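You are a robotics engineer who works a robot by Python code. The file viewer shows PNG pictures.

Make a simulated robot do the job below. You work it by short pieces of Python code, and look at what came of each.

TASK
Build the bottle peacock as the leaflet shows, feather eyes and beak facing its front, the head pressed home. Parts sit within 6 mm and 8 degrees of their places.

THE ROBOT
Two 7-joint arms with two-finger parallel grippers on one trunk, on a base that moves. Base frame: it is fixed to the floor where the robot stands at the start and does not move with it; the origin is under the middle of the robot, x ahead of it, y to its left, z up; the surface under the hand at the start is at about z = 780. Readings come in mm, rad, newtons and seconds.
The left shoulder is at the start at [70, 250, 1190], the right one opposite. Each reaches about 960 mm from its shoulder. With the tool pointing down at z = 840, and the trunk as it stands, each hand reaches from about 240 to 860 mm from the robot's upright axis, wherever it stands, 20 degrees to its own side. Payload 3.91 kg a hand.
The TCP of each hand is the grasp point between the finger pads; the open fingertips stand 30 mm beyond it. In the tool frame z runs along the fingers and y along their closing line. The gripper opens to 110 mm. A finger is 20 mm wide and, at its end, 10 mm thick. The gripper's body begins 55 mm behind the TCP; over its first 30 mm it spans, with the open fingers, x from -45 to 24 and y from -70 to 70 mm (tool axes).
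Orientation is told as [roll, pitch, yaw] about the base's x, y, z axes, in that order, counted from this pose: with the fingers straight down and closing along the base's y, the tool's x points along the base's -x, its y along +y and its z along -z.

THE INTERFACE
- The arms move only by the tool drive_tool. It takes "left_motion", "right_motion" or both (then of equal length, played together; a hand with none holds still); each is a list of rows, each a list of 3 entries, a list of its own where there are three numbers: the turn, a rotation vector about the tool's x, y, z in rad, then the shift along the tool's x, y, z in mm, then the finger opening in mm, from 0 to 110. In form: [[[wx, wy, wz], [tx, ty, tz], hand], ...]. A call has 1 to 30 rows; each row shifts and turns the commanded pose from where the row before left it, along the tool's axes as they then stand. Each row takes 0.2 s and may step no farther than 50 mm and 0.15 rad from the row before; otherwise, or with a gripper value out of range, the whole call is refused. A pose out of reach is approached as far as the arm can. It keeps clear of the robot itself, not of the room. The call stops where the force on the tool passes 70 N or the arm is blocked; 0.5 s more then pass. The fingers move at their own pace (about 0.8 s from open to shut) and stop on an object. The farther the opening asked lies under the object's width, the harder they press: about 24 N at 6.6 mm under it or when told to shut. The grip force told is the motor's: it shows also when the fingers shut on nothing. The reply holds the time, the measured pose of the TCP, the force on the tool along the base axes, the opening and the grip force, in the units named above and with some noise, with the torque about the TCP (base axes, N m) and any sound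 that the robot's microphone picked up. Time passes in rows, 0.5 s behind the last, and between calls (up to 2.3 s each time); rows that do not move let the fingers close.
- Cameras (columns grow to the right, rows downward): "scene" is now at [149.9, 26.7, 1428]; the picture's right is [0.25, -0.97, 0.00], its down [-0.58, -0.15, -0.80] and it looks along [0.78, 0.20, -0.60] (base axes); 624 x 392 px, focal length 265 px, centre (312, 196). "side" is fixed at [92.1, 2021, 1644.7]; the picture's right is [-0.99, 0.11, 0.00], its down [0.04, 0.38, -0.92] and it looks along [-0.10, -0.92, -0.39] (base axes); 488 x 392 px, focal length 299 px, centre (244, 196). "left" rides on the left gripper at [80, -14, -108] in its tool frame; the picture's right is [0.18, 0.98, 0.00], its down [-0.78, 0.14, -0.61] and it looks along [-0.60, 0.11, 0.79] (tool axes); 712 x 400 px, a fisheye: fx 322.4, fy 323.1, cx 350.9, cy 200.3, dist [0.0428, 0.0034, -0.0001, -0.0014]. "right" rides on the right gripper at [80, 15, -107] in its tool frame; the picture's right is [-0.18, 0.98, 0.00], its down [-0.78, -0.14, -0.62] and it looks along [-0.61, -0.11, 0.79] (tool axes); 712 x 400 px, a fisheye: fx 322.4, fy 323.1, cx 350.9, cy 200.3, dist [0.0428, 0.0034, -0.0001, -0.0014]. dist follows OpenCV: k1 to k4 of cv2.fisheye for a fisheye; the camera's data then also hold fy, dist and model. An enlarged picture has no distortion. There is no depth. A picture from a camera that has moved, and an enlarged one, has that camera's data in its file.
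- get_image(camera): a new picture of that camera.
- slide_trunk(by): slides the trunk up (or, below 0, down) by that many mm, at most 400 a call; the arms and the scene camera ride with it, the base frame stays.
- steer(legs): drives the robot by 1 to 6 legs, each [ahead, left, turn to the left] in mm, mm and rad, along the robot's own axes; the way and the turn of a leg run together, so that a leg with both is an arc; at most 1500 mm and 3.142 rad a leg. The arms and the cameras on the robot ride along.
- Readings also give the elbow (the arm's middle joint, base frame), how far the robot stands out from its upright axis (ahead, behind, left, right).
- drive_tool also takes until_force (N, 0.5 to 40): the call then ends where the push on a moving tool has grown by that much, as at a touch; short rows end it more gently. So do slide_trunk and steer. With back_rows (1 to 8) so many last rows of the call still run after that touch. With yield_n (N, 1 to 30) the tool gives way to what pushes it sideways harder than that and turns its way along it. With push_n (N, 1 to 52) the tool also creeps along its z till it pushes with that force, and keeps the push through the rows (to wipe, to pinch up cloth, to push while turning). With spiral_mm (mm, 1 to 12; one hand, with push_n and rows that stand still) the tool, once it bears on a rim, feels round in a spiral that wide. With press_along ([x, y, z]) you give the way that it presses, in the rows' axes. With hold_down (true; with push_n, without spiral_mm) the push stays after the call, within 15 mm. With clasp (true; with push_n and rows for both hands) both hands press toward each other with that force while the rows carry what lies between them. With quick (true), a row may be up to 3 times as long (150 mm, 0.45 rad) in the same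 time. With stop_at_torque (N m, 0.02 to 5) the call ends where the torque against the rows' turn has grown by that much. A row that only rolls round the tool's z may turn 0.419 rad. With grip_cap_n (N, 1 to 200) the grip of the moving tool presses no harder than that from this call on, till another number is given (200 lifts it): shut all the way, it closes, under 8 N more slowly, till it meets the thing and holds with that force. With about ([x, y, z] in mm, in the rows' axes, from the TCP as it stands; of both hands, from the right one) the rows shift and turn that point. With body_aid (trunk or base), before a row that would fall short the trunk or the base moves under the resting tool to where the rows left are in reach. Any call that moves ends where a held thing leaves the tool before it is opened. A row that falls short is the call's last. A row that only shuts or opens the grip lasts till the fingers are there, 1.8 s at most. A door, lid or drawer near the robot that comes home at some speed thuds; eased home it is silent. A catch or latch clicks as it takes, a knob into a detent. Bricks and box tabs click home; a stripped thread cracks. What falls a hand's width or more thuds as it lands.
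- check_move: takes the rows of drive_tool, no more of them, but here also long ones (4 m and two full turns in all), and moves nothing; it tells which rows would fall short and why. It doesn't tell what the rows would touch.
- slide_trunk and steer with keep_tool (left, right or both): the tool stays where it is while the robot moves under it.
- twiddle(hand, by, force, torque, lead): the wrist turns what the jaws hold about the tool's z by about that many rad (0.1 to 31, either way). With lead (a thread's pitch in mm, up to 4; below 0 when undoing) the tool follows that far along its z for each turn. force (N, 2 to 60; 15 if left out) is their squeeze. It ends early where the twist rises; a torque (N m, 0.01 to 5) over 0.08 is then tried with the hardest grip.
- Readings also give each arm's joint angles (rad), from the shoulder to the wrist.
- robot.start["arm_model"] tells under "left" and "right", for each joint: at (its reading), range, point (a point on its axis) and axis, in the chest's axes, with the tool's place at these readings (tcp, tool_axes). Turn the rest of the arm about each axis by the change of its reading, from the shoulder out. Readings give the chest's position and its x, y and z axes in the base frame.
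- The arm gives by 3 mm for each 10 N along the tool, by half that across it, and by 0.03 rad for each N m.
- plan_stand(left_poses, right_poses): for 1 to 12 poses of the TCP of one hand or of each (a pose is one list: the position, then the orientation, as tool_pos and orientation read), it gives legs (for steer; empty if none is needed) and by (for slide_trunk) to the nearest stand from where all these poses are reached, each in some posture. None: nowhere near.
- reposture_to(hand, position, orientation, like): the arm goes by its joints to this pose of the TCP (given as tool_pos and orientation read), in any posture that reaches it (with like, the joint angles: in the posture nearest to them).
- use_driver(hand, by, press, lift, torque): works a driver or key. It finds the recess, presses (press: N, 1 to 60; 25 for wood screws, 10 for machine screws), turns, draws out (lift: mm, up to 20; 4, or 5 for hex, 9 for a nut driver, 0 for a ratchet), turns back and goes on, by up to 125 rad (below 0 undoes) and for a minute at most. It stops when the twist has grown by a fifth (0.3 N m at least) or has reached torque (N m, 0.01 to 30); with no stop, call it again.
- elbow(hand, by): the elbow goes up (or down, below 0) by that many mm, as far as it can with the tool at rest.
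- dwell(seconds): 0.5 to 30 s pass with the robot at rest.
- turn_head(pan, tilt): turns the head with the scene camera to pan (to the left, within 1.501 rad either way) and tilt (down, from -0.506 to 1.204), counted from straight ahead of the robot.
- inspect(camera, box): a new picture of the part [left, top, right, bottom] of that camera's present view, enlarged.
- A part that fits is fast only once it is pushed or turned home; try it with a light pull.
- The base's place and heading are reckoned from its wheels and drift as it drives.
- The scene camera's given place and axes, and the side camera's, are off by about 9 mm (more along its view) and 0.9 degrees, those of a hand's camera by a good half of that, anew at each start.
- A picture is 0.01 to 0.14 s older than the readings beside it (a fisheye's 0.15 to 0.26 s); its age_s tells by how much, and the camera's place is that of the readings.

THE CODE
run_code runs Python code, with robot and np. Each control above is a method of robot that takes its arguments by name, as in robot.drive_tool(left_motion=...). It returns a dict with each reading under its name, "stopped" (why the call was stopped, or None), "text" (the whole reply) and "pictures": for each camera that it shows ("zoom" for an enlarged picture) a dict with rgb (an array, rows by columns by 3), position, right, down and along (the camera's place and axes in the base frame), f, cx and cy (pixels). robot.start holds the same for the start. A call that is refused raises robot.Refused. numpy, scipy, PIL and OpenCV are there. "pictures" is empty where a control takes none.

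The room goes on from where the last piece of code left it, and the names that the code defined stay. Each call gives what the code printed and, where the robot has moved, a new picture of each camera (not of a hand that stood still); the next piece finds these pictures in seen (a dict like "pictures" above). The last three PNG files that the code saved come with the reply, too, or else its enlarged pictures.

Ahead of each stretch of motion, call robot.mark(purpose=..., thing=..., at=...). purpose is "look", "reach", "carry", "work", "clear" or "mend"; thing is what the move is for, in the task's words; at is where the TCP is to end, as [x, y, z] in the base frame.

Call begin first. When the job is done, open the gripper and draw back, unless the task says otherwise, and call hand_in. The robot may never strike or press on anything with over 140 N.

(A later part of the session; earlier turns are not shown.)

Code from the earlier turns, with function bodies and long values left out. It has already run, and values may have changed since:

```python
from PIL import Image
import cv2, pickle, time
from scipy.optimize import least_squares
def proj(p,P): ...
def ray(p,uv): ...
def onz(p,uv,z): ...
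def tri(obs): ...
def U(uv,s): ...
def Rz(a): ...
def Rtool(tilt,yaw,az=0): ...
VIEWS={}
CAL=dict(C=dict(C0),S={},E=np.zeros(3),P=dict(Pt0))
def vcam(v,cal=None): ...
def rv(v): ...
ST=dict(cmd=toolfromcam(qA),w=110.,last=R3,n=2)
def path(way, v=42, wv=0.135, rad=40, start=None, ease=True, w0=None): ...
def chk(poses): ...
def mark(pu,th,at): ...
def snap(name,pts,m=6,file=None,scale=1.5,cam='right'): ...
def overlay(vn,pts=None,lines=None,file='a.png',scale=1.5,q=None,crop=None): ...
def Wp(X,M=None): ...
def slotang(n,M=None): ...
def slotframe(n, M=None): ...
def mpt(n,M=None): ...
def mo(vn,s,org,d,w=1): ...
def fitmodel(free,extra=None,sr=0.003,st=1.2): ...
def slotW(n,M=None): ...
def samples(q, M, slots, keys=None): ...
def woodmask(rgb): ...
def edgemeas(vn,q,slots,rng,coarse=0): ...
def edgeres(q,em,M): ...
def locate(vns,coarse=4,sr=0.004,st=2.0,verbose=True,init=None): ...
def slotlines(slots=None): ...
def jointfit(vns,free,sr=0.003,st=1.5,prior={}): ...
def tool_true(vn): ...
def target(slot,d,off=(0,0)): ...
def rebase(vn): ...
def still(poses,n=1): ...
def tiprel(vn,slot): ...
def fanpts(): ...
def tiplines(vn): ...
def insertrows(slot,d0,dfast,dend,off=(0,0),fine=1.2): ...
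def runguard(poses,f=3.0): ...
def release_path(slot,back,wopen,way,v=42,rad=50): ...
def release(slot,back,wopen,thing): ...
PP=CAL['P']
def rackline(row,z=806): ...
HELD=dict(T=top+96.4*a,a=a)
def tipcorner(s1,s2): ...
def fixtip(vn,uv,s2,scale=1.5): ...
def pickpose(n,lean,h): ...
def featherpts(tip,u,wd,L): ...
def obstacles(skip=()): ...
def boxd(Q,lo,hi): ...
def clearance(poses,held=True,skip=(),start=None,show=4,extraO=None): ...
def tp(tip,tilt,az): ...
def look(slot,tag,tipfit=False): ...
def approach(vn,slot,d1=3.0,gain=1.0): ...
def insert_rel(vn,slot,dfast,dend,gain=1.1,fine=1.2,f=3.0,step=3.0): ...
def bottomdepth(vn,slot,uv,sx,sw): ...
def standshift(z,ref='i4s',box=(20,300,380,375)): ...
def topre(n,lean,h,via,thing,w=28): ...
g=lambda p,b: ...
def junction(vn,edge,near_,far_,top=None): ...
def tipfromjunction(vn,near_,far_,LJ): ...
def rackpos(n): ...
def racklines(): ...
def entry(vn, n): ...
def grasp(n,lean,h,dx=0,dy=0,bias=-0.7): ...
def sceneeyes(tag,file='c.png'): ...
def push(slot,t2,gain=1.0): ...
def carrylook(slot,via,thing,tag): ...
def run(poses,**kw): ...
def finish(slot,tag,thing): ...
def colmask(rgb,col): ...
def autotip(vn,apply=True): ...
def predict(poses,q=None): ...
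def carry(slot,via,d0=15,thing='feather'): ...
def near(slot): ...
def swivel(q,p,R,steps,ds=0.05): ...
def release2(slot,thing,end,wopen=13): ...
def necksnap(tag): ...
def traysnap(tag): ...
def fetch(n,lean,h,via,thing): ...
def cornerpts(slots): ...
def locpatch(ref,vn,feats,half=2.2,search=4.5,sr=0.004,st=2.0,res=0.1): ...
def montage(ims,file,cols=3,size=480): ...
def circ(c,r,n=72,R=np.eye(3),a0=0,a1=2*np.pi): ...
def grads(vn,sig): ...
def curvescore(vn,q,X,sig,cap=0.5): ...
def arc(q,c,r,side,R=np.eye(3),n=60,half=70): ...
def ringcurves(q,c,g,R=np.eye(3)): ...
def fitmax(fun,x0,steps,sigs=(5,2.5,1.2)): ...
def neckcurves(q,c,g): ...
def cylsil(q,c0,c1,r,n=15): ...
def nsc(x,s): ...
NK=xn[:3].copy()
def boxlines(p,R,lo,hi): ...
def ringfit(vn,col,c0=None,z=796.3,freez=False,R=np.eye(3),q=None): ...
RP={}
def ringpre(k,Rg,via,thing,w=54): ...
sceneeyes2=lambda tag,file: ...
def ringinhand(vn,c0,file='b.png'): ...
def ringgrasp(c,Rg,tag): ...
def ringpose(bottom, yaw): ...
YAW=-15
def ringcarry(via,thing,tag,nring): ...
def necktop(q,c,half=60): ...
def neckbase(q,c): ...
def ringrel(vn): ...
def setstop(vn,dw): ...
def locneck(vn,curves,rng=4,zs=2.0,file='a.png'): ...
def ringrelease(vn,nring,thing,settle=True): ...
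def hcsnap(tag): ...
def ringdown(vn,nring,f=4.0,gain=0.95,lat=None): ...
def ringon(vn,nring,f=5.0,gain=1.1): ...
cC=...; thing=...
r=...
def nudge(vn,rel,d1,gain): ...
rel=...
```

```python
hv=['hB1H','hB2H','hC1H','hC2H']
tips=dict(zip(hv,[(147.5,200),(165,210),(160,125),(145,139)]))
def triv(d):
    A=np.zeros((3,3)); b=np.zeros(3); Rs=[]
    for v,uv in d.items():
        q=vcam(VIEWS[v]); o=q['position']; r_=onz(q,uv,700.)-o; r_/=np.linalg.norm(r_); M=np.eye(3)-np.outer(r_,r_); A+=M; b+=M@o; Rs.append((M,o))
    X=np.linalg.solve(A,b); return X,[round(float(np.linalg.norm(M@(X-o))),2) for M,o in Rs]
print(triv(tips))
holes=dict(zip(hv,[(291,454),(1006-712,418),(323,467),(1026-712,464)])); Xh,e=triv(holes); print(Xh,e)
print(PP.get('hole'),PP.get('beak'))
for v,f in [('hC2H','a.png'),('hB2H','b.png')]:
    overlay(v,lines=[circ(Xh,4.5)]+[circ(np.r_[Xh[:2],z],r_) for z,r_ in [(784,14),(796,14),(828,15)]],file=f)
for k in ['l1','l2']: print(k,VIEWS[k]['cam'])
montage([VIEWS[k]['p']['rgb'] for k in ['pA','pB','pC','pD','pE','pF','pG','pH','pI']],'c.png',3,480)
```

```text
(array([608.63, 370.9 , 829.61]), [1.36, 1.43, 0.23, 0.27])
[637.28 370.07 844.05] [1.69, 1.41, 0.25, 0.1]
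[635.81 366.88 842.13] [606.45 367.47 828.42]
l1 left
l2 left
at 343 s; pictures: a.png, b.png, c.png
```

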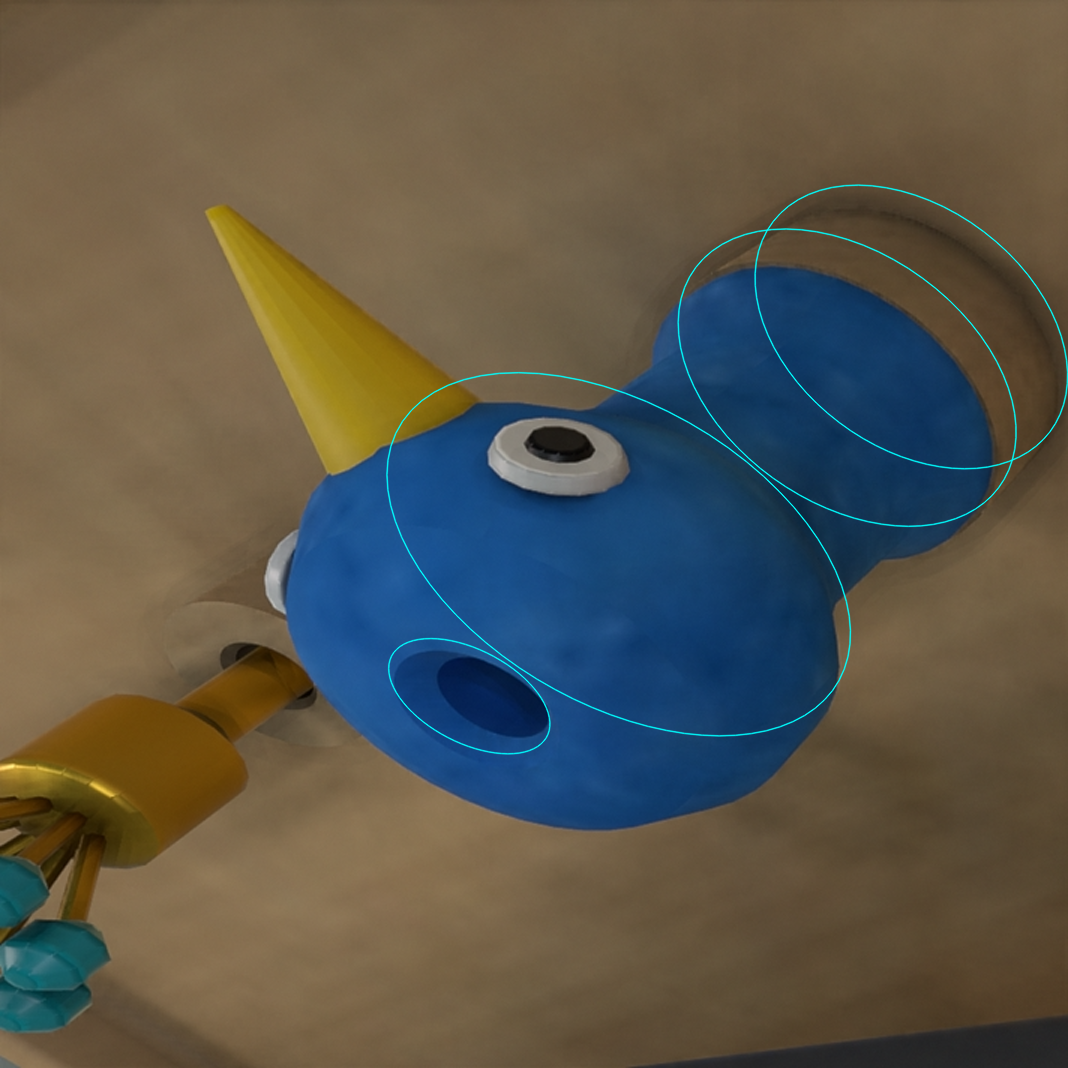

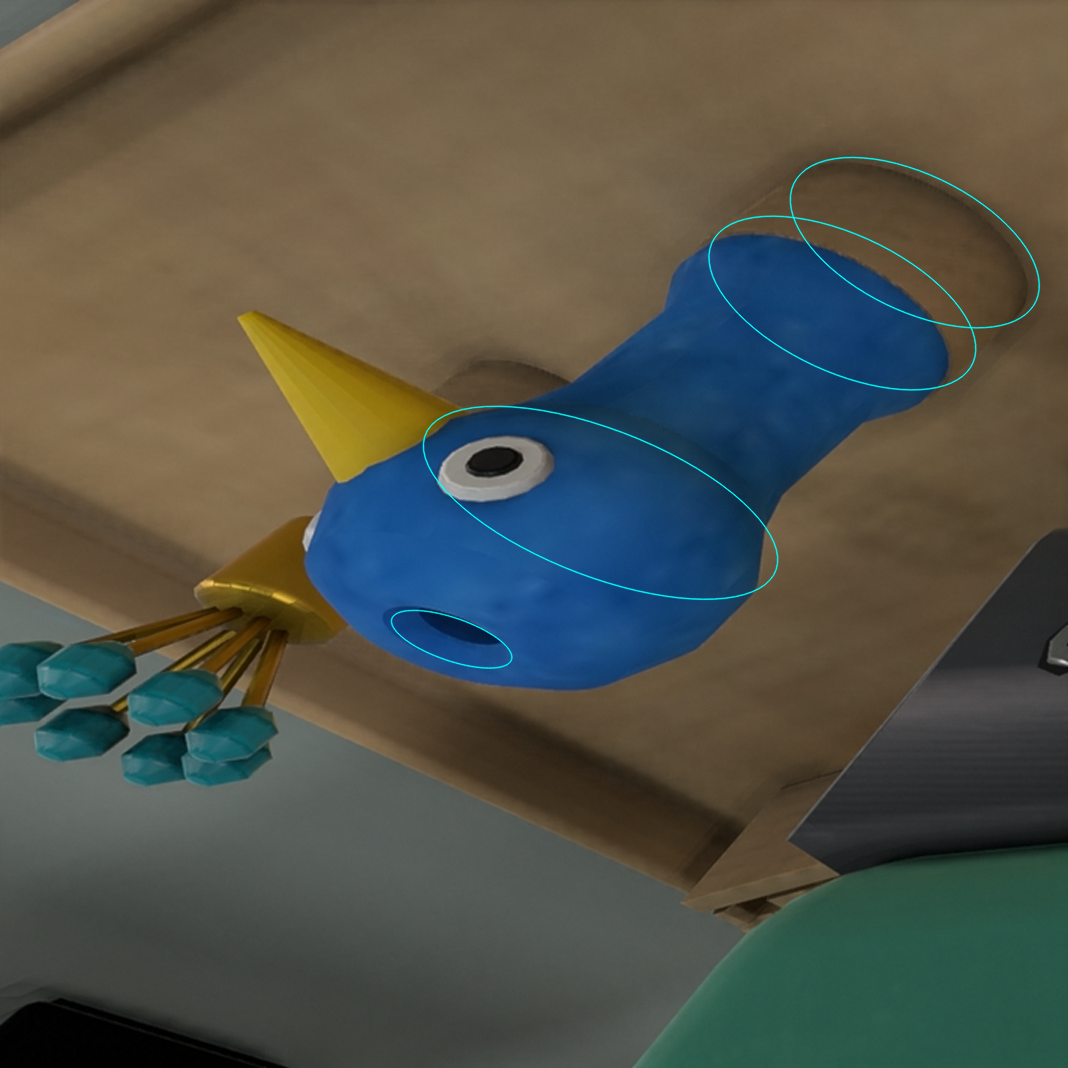

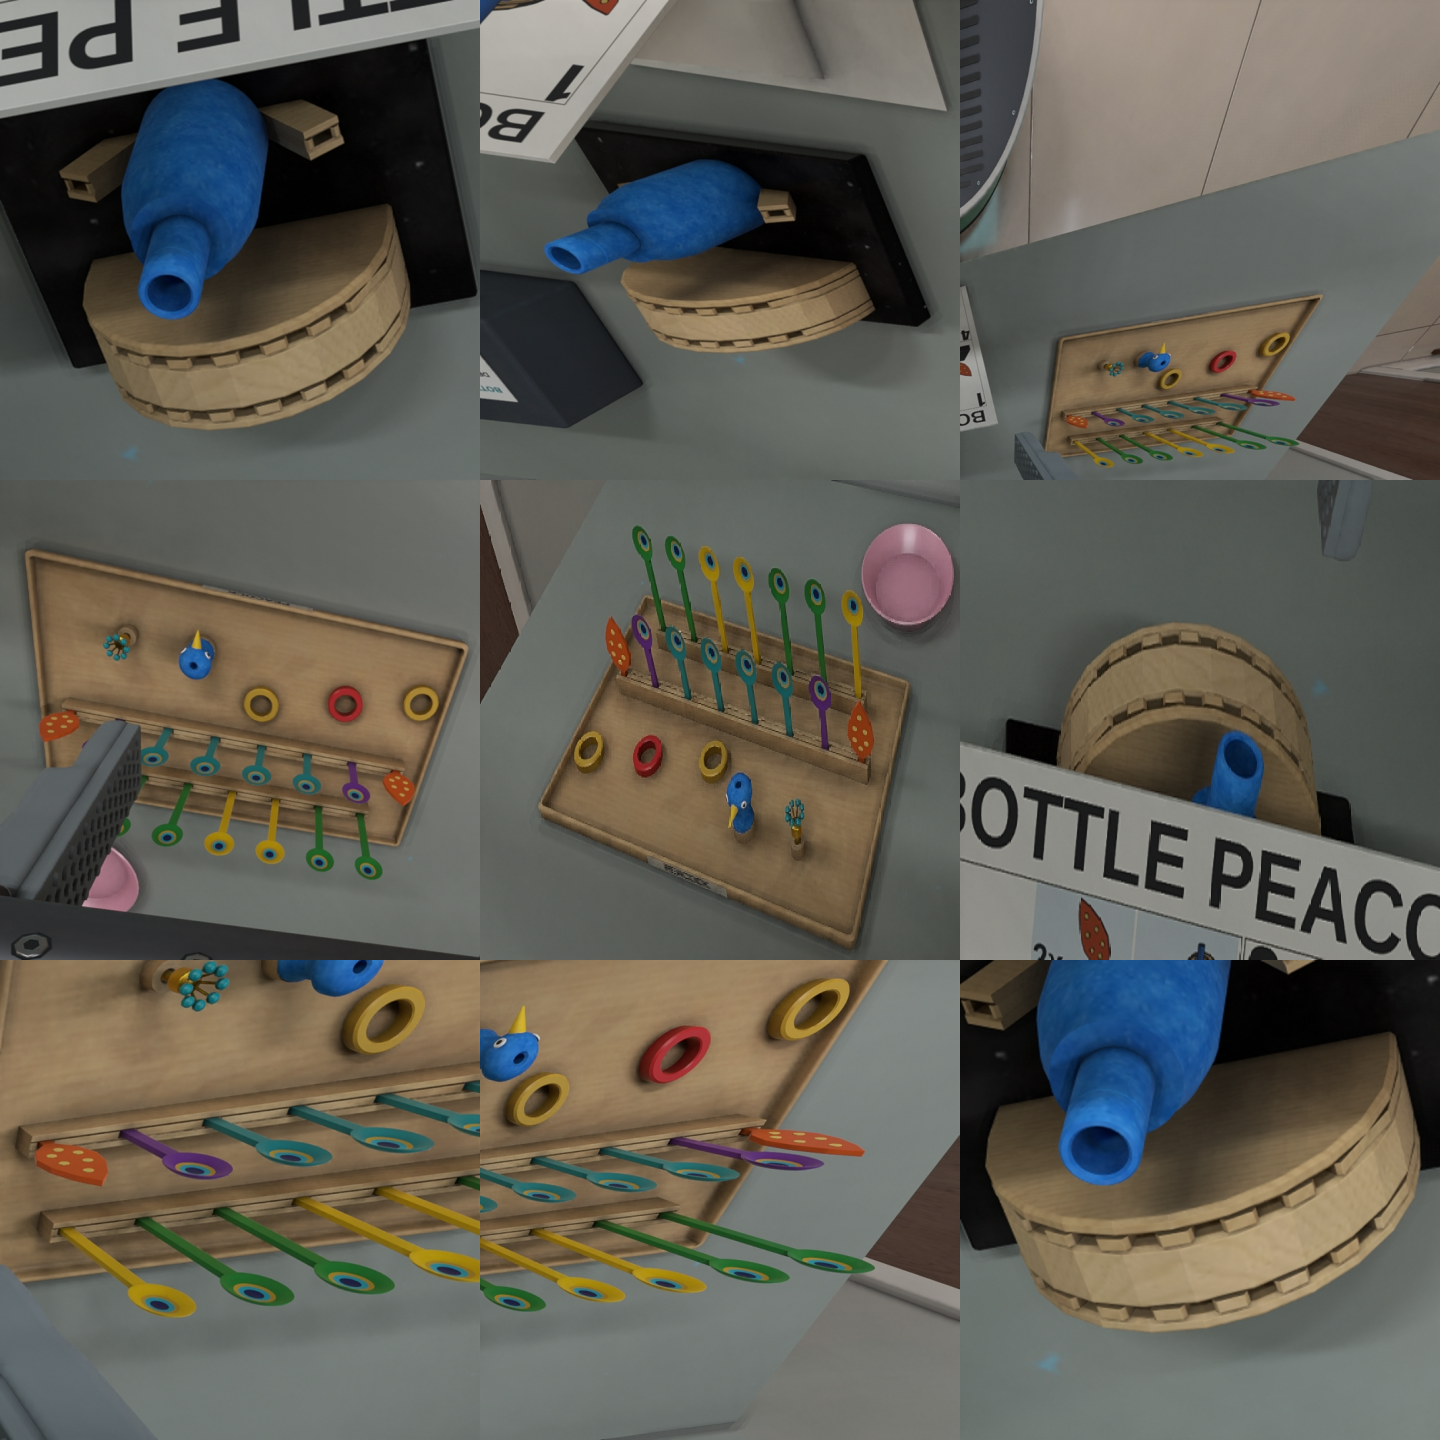

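```python
def bluemask(rgb):
    hsv=cv2.cvtColor(cv2.GaussianBlur(rgb,(0,0),0.8),cv2.COLOR_RGB2HSV).astype(float); H=hsv[...,0]*2
    return ((H>200)&(H<235)&(hsv[...,1]>140)).astype(np.uint8)
def headedge(vn,seed):
    rgb=VIEWS[vn]['p']['rgb']; m=bluemask(rgb); n,lab=cv2.connectedComponents(m); u,v=proj(vcam(VIEWS[vn]),np.array([seed],float))[0].round().astype(int)
    w=lab[max(0,v-25):v+25,max(0,u-25):u+25]; k=np.bincount(w[w>0]).argmax(); c=max(cv2.findContours((lab==k).astype(np.uint8),cv2.RETR_EXTERNAL,cv2.CHAIN_APPROX_NONE)[0],key=len)[:,0]
    hsv=cv2.cvtColor(rgb,cv2.COLOR_RGB2HSV).astype(float); H=hsv[...,0]*2
    bad=((H>42)&(H<62)&(hsv[...,1]>170)&(hsv[...,2]>90))|((hsv[...,1]<45)&(hsv[...,2]>95)); bad=cv2.dilate(cv2.morphologyEx(bad.astype(np.uint8),cv2.MORPH_OPEN,np.ones((3,3))),np.ones((15,15)))
    c=c[bad[c[:,1],c[:,0]]==0]; return c[::max(1,len(c)//140)].astype(float)
for v,k in [('rpB','B'),('rpC','C')]:
    CAL['S'].pop(VIEWS[v]['stop'],None); c=ringfit(v,None,RP[k],freez=True); setstop(v,RP[k]-c)
for v,k in [('rgB','B'),('rgC','C')]:
    CAL['S'].pop(VIEWS[v]['stop'],None); c=ringfit(v,None,RP[k],freez=True); print(v,c-RP[k]); setstop(v,RP[k]-c)
print(triv(tips),triv(holes))
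hv2=hv+['hdS','pE']
E={v:headedge(v,[637,368,825]) for v in hv2}; RY={}
for v in hv2:
    q=vcam(VIEWS[v]); RY[v]=(q,np.array([ray(q,uv)[1] for uv in E[v]]))
sk=np.r_[0,2,4,6,9,12,15,18,21,24,27,30,33,36,39,41.5,43.5,45,46]/46
def prof(x): 
    z=x[2]+sk*(x[3]-x[2]); return z,x[4:4+len(sk)]
def silres(x):
    z,r_=prof(x); zz=np.linspace(z[0],z[-1],140); rr=np.interp(zz,z,r_); out=[]
    for i,v in enumerate(hv2):
        q,D=RY[v]; sh=x[4+len(sk)+2*i:][:2]; o=q['position']+sh[0]*q['right']+sh[1]*q['down']
        P=o[None,None,:2]+((zz-o[2])[None,:]/D[:,2:3])[...,None]*D[:,None,:2]; out.append((np.linalg.norm(P-x[:2],axis=2)-rr).min(1)/0.3)
    return np.concatenate(out+[x[4+len(sk):]/1.0,np.diff(r_,2)*0.15,[(r_[-1]-4.3)/0.1]])
r0=np.array([13,13,12,10.5,10,10,10,10,11,13,14.5,15,15,14.5,13,11,8.5,6,4.3])
s=least_squares(silres,np.r_[637,368,797,843,r0,np.zeros(2*len(hv2))],loss='soft_l1'); x=s.x; z,r_=prof(x)
print(x[:4]); print(np.c_[z-z[0],r_].round(1).tolist()); print(x[4+len(sk):], np.median(abs(s.fun))*0.3)
HX=x.copy()
for v,f in [('hC2H','a.png'),('hB2H','b.png')]:
    i=hv2.index(v); q=dict(RY[v][0]); sh=x[4+len(sk)+2*i:][:2]; q['position']=q['position']+sh[0]*q['right']+sh[1]*q['down']
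    overlay(v,lines=[circ(np.r_[x[:2],a],b) for a,b in zip(z,r_)]+[(circ(np.r_[x[:2],784],13.3),(255,0,0))],file=f,q=q)
```

```text
rgB [ 0.12  1.39 -0.8 ]
rgC [ 1.03  1.01 -1.39]
(array([607.39, 366.26, 828.04]), [0.36, 0.48, 0.39, 0.27]) (array([636.81, 364.97, 842.53]), [0.27, 0.51, 0.44, 0.31])
[636.72 368.77 800.54 846.85]
[[0.0, 13.0], [2.0, 13.0], [4.0, 12.2], [6.0, 10.9], [9.1, 10.4], [12.1, 10.2], [15.1, 10.1], [18.1, 10.0], [21.1, 10.3], [24.2, 11.1], [27.2, 12.6], [30.2, 14.6], [33.2, 15.0], [36.2, 15.1], [39.3, 13.8], [41.8, 12.4], [43.8, 9.6], [45.3, 6.3], [46.3, 3.9]]
[-0.66  0.32 -0.42  0.42  0.7  -1.62  0.03 -0.55 -2.42 -0.8  -1.32 -2.84] 0.0832103067082004
at 343 s; pictures: a.png, b.png
```

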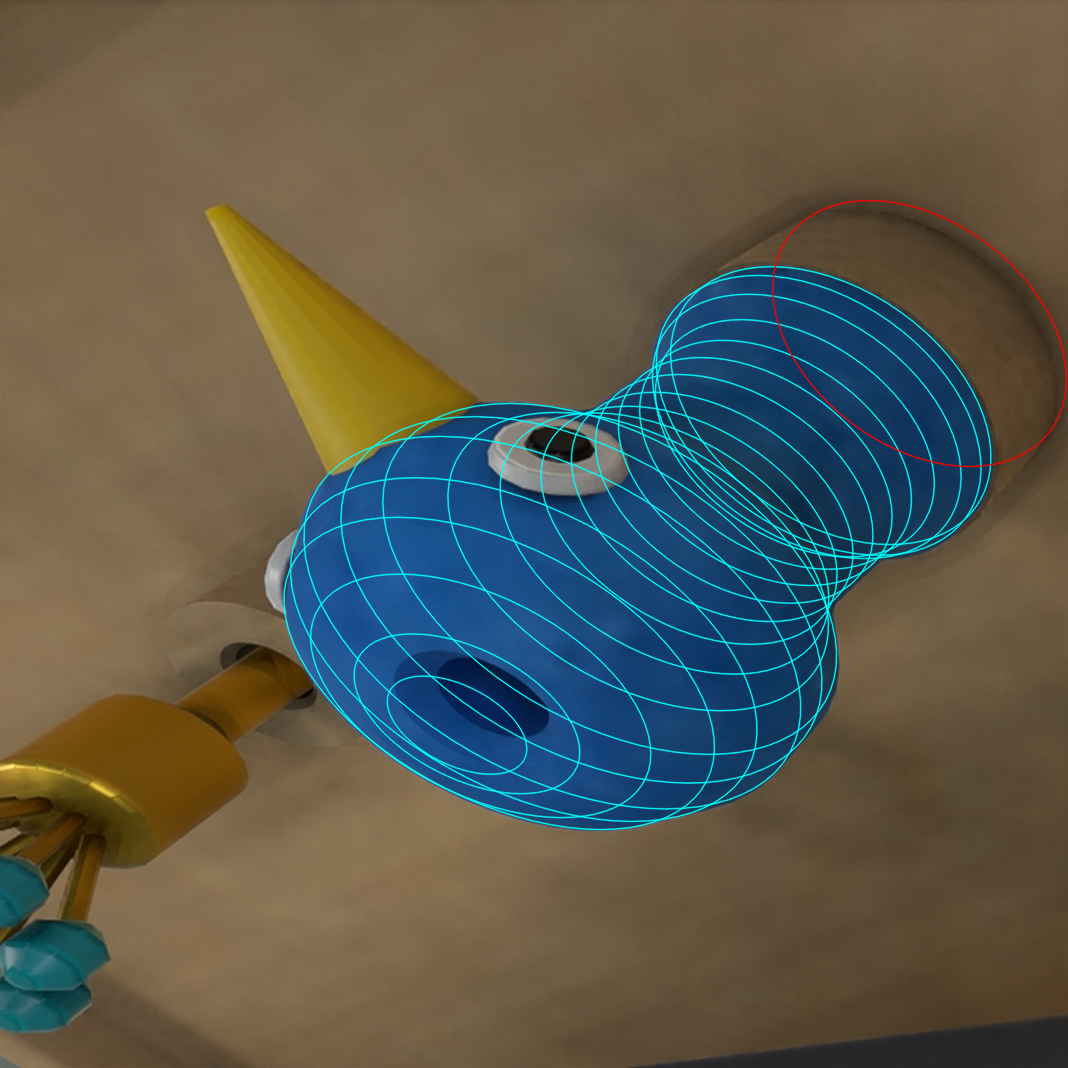

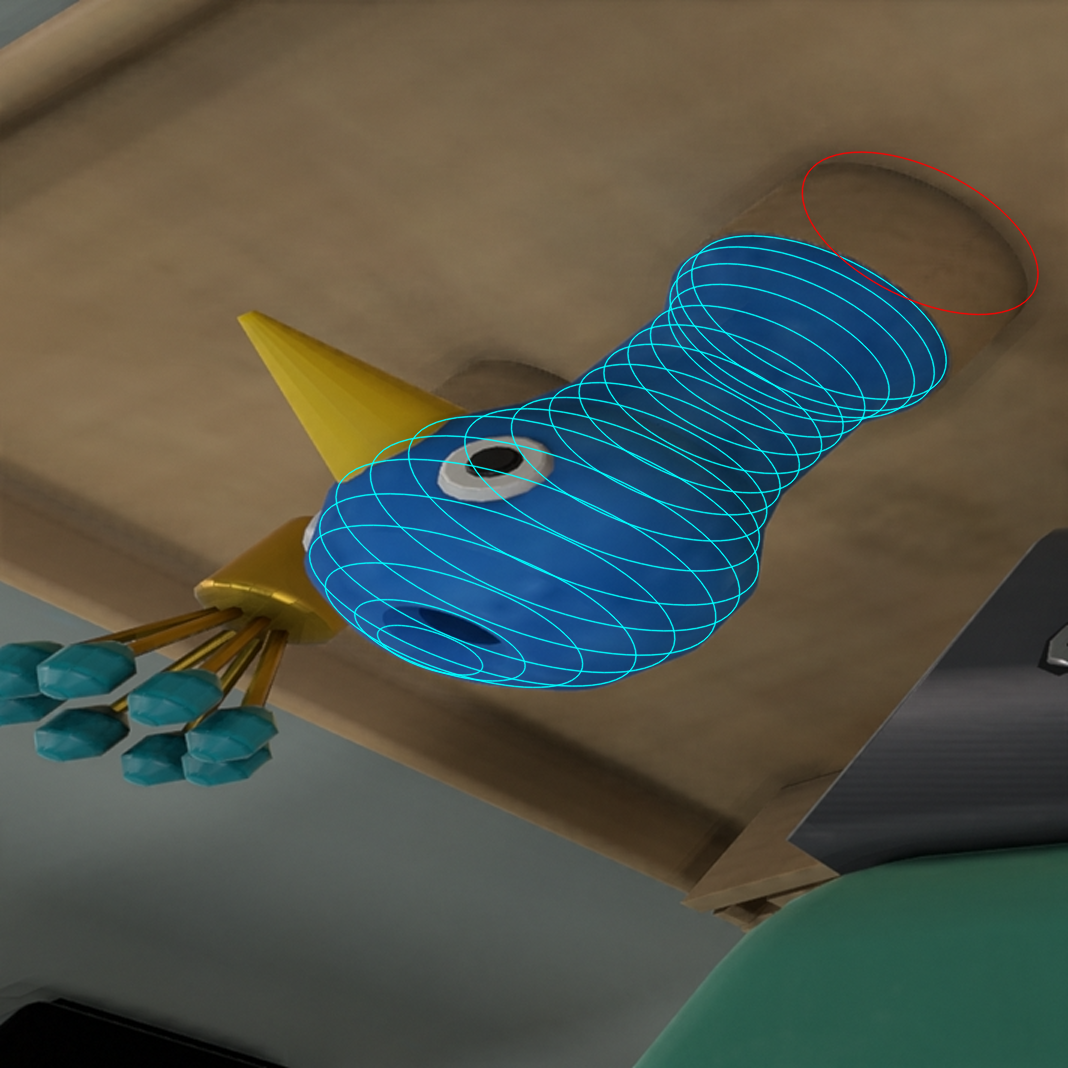

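```python
ringrelease('rc2',2,thing,settle=False)
snap('rc3',[NK+d for d in np.array([[-22,22,-38],[-22,-22,-38],[15,0,0]])],10,'c.png')
thing='head'
HB=np.array([636.8,366.5,798.6])   # centre of the collar's underside
Rh=Rtool(0,-2); pre=HB+[0,0,45+38]
poses=still(path([([745,-90,990],Rtool(0,YAW),48),([742,160,985],Rtool(0,-8),46),([660,335,940],Rh,46),(pre+[0,-3,22],Rh,46),(pre,Rh,46)],rad=40),2)
t=chk(poses); cl=clearance(poses,held=False); pr=predict(poses); print(len(poses),pr)
if 'every row' in t and cl>5 and pr[-1]>100:
    mark('reach',thing,HB+[0,0,52]); r=run(poses); ST['cmd']=ST['meas']
    snap('hp',[HB+[-32,0,30],HB+[16,0,45],HB+[-14,0,-14],HB+[0,25,45],HB+[0,-25,45]],6); hcsnap('hp')
    z,r_=prof(HX); overlay('hp',lines=[circ(HB+[0,0,a-z[0]],b) for a,b in list(zip(z,r_))[::3]],file='a.png')
    Image.fromarray(VIEWS['hpK']['p']['rgb']).save('b.png')
```

```text
ring underside from neck top [ -0.8    0.48 -13.54] tilt [0.44 0.02]
t 344.1 stop: None | pos [ 743.49 -136.78  972.66] err [-1.06 -0.69 -0.32] rot err mrad [-0.07  2.78 -0.67]
   F [-0.8, -0.5, 0.5] T [0.0, 0.01, 0.0] w 49.8 0.1 q [ 0.79  1.94 -1.62  1.81 -1.44  0.76 -2.33] elb [519.2, -257.0, 1435.7] chest z 1345.0 leaflet clr 176
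   ["right joints allow a turn about the tool's z of: [5.411, -0.698]"]
   vs tracked command [-2.11  0.5  -0.47] [0.2  4.39 0.1 ]
clearance [(21.2, ('tip-', 'bottle'), 0), (25.9, ('tip+', 'bottle'), 0), (31.9, ('cam', 'leaflet'), 0), (35.7, ('fin+', 'F3'), 0)]
17 (array([ 0.85,  0.87, -1.38,  1.83, -2.11,  1.34, -1.37]), array([ 677.,   11., 1166.]), 128, 128)
t 348.2 stop: None | pos [639.79 368.31 883.06] err [2.99 1.81 1.46] rot err mrad [ 2.02 -1.16 -4.03]
   F [-0.5, 0.3, 0.4] T [-0.05, -0.01, 0.01] w 46.3 0.0 q [ 0.86  0.88 -1.4   1.84 -2.11  1.32 -1.36] elb [680.0, 10.2, 1170.9] chest z 1344.3 leaflet clr 132
   ["right joints allow a turn about the tool's z of: [5.061, -1.745]"]
   vs tracked command [2.99 1.81 1.46] [ 2.02 -1.16 -4.03]
at 348 s; pictures: scene, right, side, c.png, a.png, b.png
```

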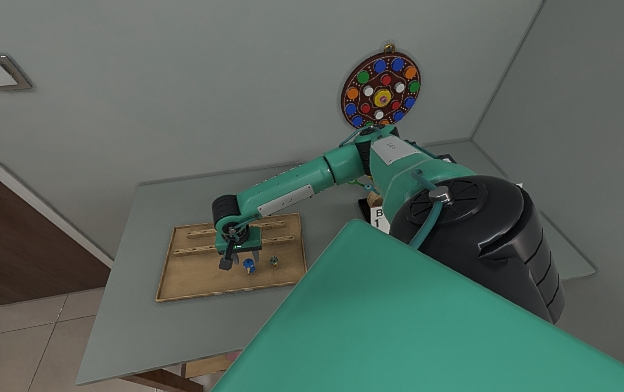

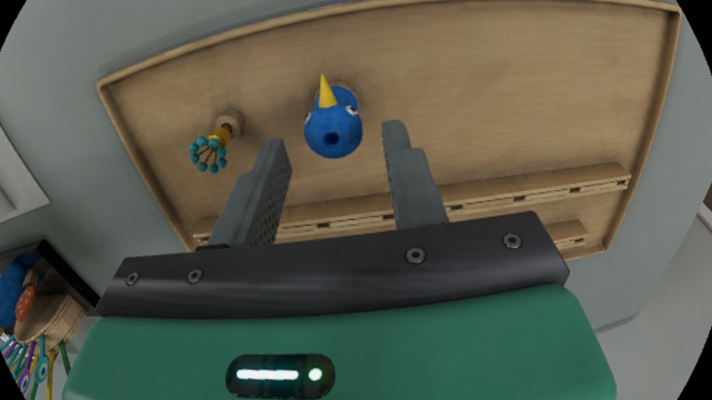

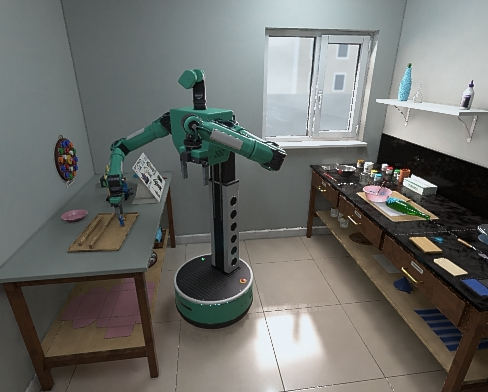

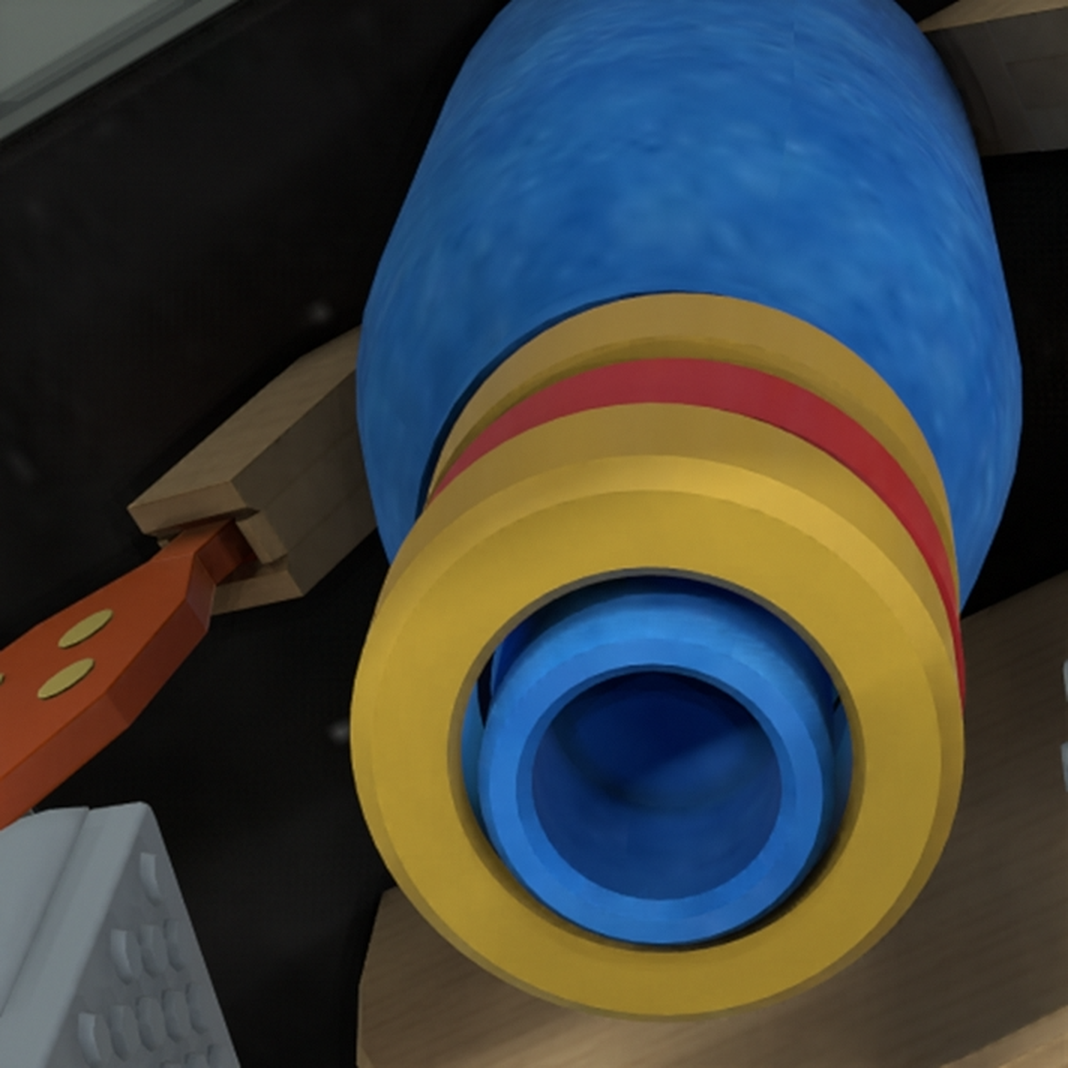

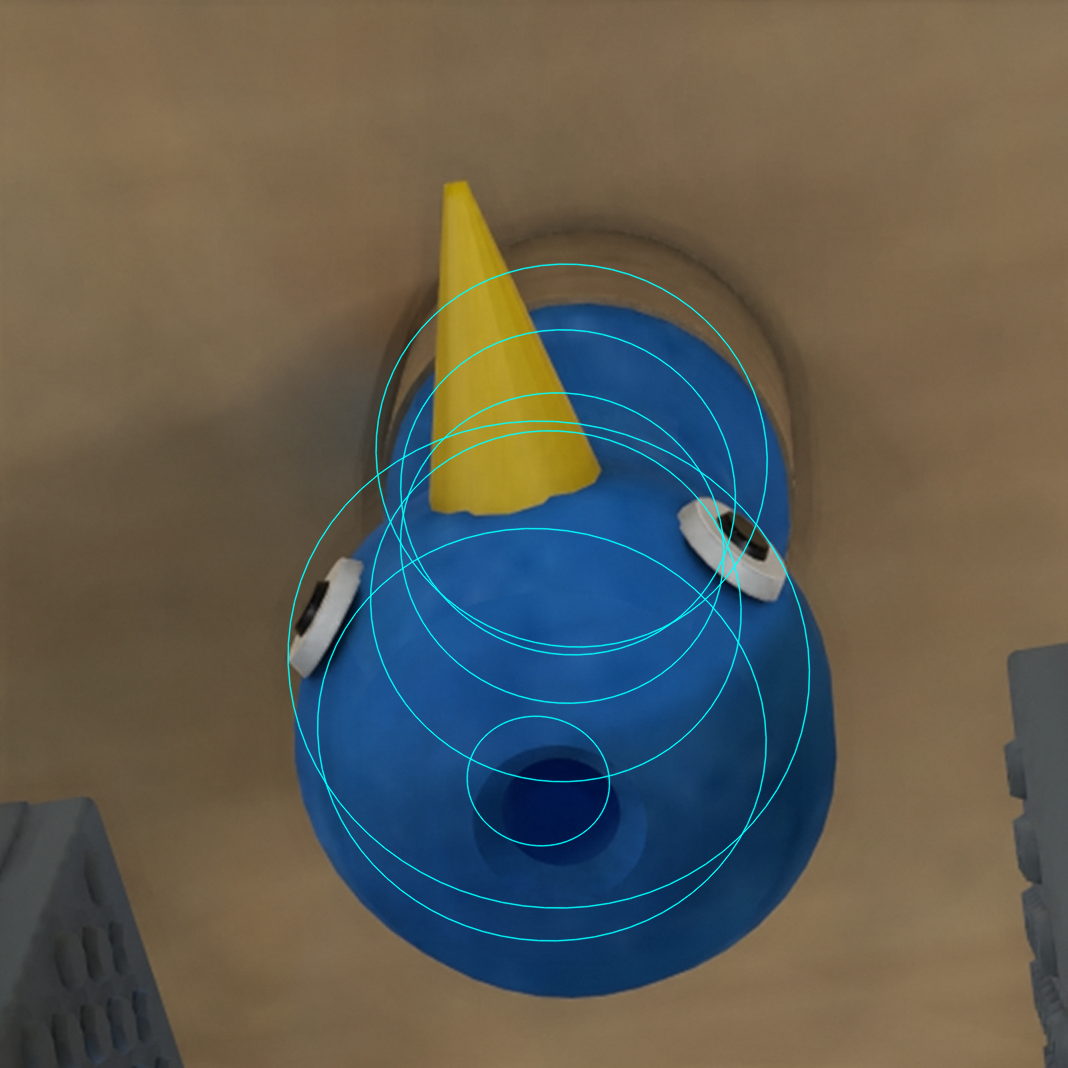

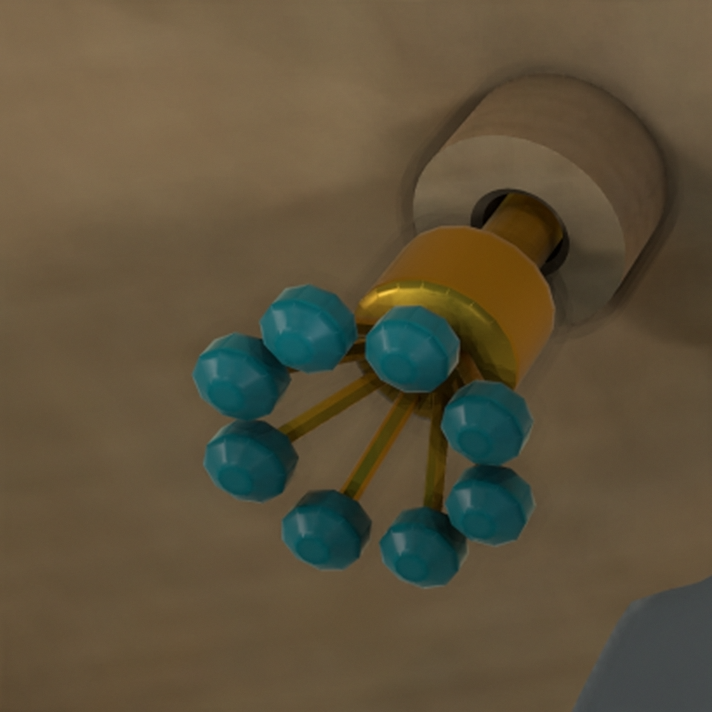

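```python
hv3=hv+['hdS','pE','hp']
E['hp']=headedge('hp',[638,368,830])
for v in hv3:
    q=vcam(VIEWS[v]); RY[v]=(q,np.array([ray(q,uv)[1] for uv in E[v]]))
HP={'hp':[[(473,820),(646,828),(556,745),(560,900)],[(504,810),(620,812),(562,865),(560,758)]],'hC2H':[[(393,680),(425,652),(440,732)],[(438,680),(548,718),(520,737),(470,718)]],'hB2H':[[(383,613),(410,608)],[(420,612),(500,640),(460,638)]]}
nk=len(sk)
def camx(x,i):
    q=dict(RY[hv3[i]][0]); q['position']=q['position']+x[7+nk+3*i:][:3]; return q
def silres3(x):
    z,r_=prof(x); zz=np.linspace(z[0],z[-1],140); rr=np.interp(zz,z,r_); out=[]
    for i,v in enumerate(hv3):
        q=camx(x,i); D=RY[v][1]; o=q['position']
        P=o[None,None,:2]+((zz-o[2])[None,:]/D[:,2:3])[...,None]*D[:,None,:2]; out.append((np.linalg.norm(P-x[:2],axis=2)-rr).min(1)/0.3)
        if v in HP:
            out.append([(np.linalg.norm(onz(q,U(uv,1.5),x[3])[:2]-x[:2])-r_[-1])/0.1 for uv in HP[v][0]])
            out.append([(np.linalg.norm(onz(q,U(uv,1.5),x[3]-x[5+nk])[:2]-x[:2])-x[4+nk])/0.1 for uv in HP[v][1]])
    return np.concatenate(out+[x[7+nk:]/1.2,np.diff(r_,2)*0.15,[x[6+nk],(x[5+nk]-1.6)/0.5]])
s=least_squares(silres3,np.r_[637,367,799,843.5,prof(HX)[1][:-1],5,3.3,1.6,0,np.zeros(3*len(hv3))],loss='soft_l1'); x=s.x; z,r_=prof(x)
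print(x[:4],x[4+nk:6+nk]); print(np.c_[z-z[0],r_].round(1).tolist()); print(x[7+nk:].reshape(-1,3), np.median(abs(s.fun))*0.3)
HX=x.copy(); HZ=z-z[0]; HR=r_.copy(); HH=HZ[-1]
tips['hp']=U((456,183),1.5)
Xb,e=tri([(camx(x,hv3.index(v)),uv) for v,uv in tips.items()]); d=Xb-x[:3]; print('beak',d,e,'az',np.degrees(np.arctan2(d[1],d[0]))%360)
for v,f in [('hC2H','b.png'),('hp','a.png')]:
    overlay(v,lines=[circ(np.r_[x[:2],a],b) for a,b in list(zip(z,r_))[::3]]+[circ(np.r_[x[:2],x[3]-x[5+nk]],x[4+nk])]+[(circ(np.r_[x[:2],784.5],13.3),(255,0,0))],pts={'b':Xb},file=f,q=camx(x,hv3.index(v)))
hb=x[:3]-x[7+nk+3*hv3.index('hp'):][:3]; print('collar centre in this stop',hb)
```

```text
[636.52 370.32 804.09 847.95] [3.09 1.54]
[[0.0, 12.7], [1.9, 12.7], [3.8, 12.1], [5.7, 10.7], [8.6, 10.2], [11.4, 10.0], [14.3, 9.9], [17.2, 9.8], [20.0, 9.9], [22.9, 10.6], [25.7, 11.7], [28.6, 13.7], [31.5, 14.7], [34.3, 14.7], [37.2, 14.2], [39.6, 12.9], [41.5, 11.7], [42.9, 9.3], [43.9, 4.5]]
[[  0.58  -3.73   0.16]
 [  0.65  -3.43   1.02]
 [ -0.71   0.38  -0.83]
 [ -0.35   0.02   1.17]
 [ 10.7    6.93 -14.31]
 [ -5.01  -0.38  14.39]
 [ -0.17   2.35  -2.68]] 0.06642844173855877
beak [-28.78   1.11  29.53] [0.0, 0.0, 0.0, 0.0, 0.0] az 177.78983723223615
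collar centre in this stop [636.68 367.97 806.77]
at 348 s; pictures: b.png, a.png
```

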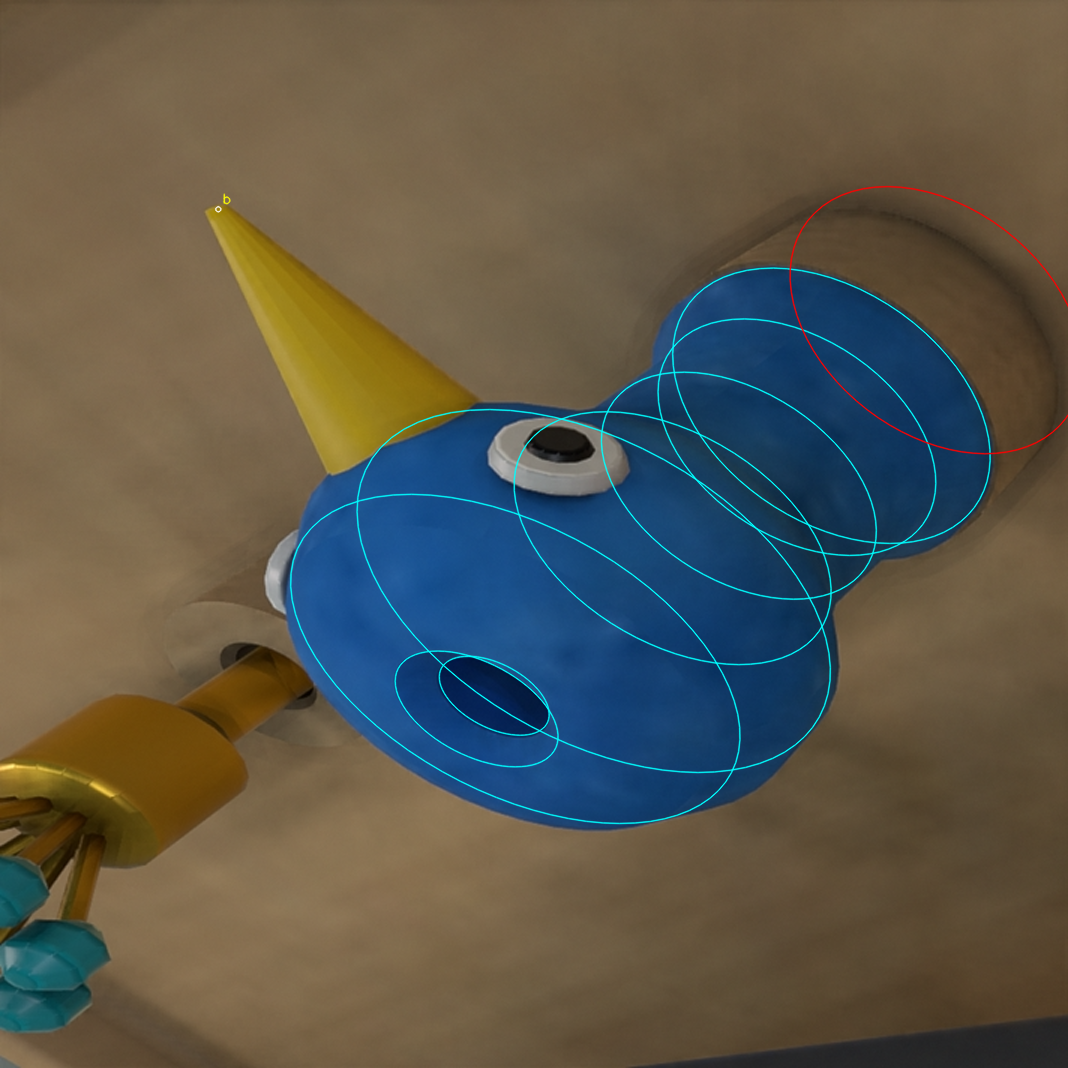

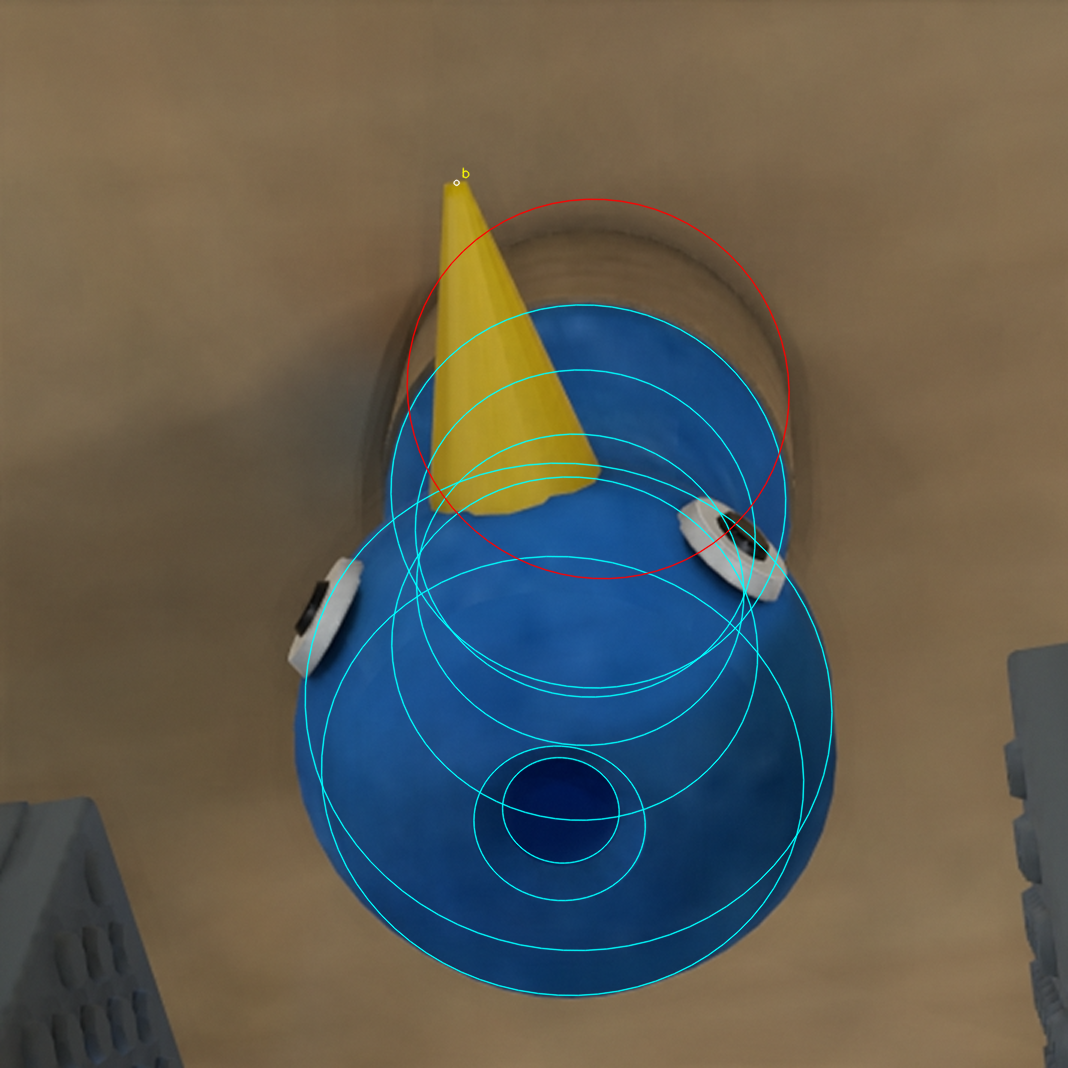

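```python
SC=1.022; HZ=HZ*SC; HR=HR*SC; HH=HZ[-1]; HRI=HX[4+nk]*SC; HCH=HX[5+nk]*SC; BEAK=np.array([-28.8*SC,0,29.53*SC])
def beakuv(vn):
    rgb=VIEWS[vn]['p']['rgb']; hsv=cv2.cvtColor(cv2.GaussianBlur(rgb,(0,0),0.8),cv2.COLOR_RGB2HSV).astype(float); H=hsv[...,0]*2
    return ((H>44)&(H<64)&(hsv[...,1]>170)&(hsv[...,2]>70)).astype(np.uint8)
def headlines(c,R):
    return [circ(c+R[:,2]*a,b,R=R) for a,b in list(zip(HZ,HR))[::3]]+[circ(c+R[:,2]*(HH-HCH),HRI,R=R)]
def headfit(vn,q,c0,R0,uvs,beak=None,tilt=False,file='a.png',holew=1.0):
    D0_=np.array([ray(q,uv)[1] for uv in uvs]); zz=np.linspace(0,HH,140); rr=np.interp(zz,HZ,HR)
    def pose_(x): return c0+x[:3],R0@rv(x[3:6])
    def f(x,hole=None):
        c,R=pose_(x); o=R.T@(q['position']-c); D=D0_@R; k=q['f']/np.linalg.norm(o-[0,0,25])
        P=o[None,None,:2]+((zz-o[2])[None,:]/D[:,2:3])[...,None]*D[:,None,:2]; out=[(np.linalg.norm(P,axis=2)-rr).min(1)*k/1.5]
        if beak is not None: out.append((proj(q,c+R@BEAK)[0]-beak)/0.5)
        if hole is not None:
            Dh=np.array([ray(q,uv)[1] for uv in hole])@R; Ph=o[:2]+((HH-HCH-o[2])/Dh[:,2:3])*Dh[:,:2]; out.append((np.linalg.norm(Ph,axis=1)-HRI)*k/1.5*holew)
        return np.concatenate(out+[x[3:5]/(0.1 if tilt else 1e-4),x[5:6]/0.2])
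    s=least_squares(f,np.zeros(6),loss='cauchy' ,x_scale=[1,1,1,.02,.02,.02]) ; s=least_squares(f,least_squares(f,np.zeros(6),loss='soft_l1',x_scale=[1,1,1,.02,.02,.02]).x,loss='cauchy',x_scale=[1,1,1,.02,.02,.02]); c,R=pose_(s.x)
    sc=lambda y,sg:curvescore(vn,q,circ(c+R@[y[0],y[1],HH-HCH],HRI,R=R),sg)
    y=fitmax(sc,[0,0],[.4,.4],(4,2,1.3)); hole=proj(q,circ(c+R@[y[0],y[1],HH-HCH],HRI,24,R=R))
    s=least_squares(lambda x:f(x,hole),s.x,loss='cauchy',x_scale=[1,1,1,.02,.02,.02]); c,R=pose_(s.x)
    print(vn,'head collar',c,'rot deg',np.degrees(s.x[3:]),'hole off',y,'med res',np.median(abs(s.fun)).round(2)); overlay(vn,lines=headlines(c,R),pts={'b':c+R@BEAK},file=file,q=q)
    return c,R
CAL['S'].pop(VIEWS['hp']['stop'],None)
hc,hR=headfit('hp',vcam(VIEWS['hp']),np.array([638,368,800.]),Rz(-2.2),E['hp'],tips['hp'])
print('top',hc[2]+HH, 'tool',ST['meas'][0])
```

```text
hp head collar [638.23 367.44 802.72] rot deg [ 0.  0. -0.] hole off [0.11 0.01] med res 0.39
top 847.539193425064 tool [639.79 368.31 883.06]
at 348 s; pictures: a.png
```

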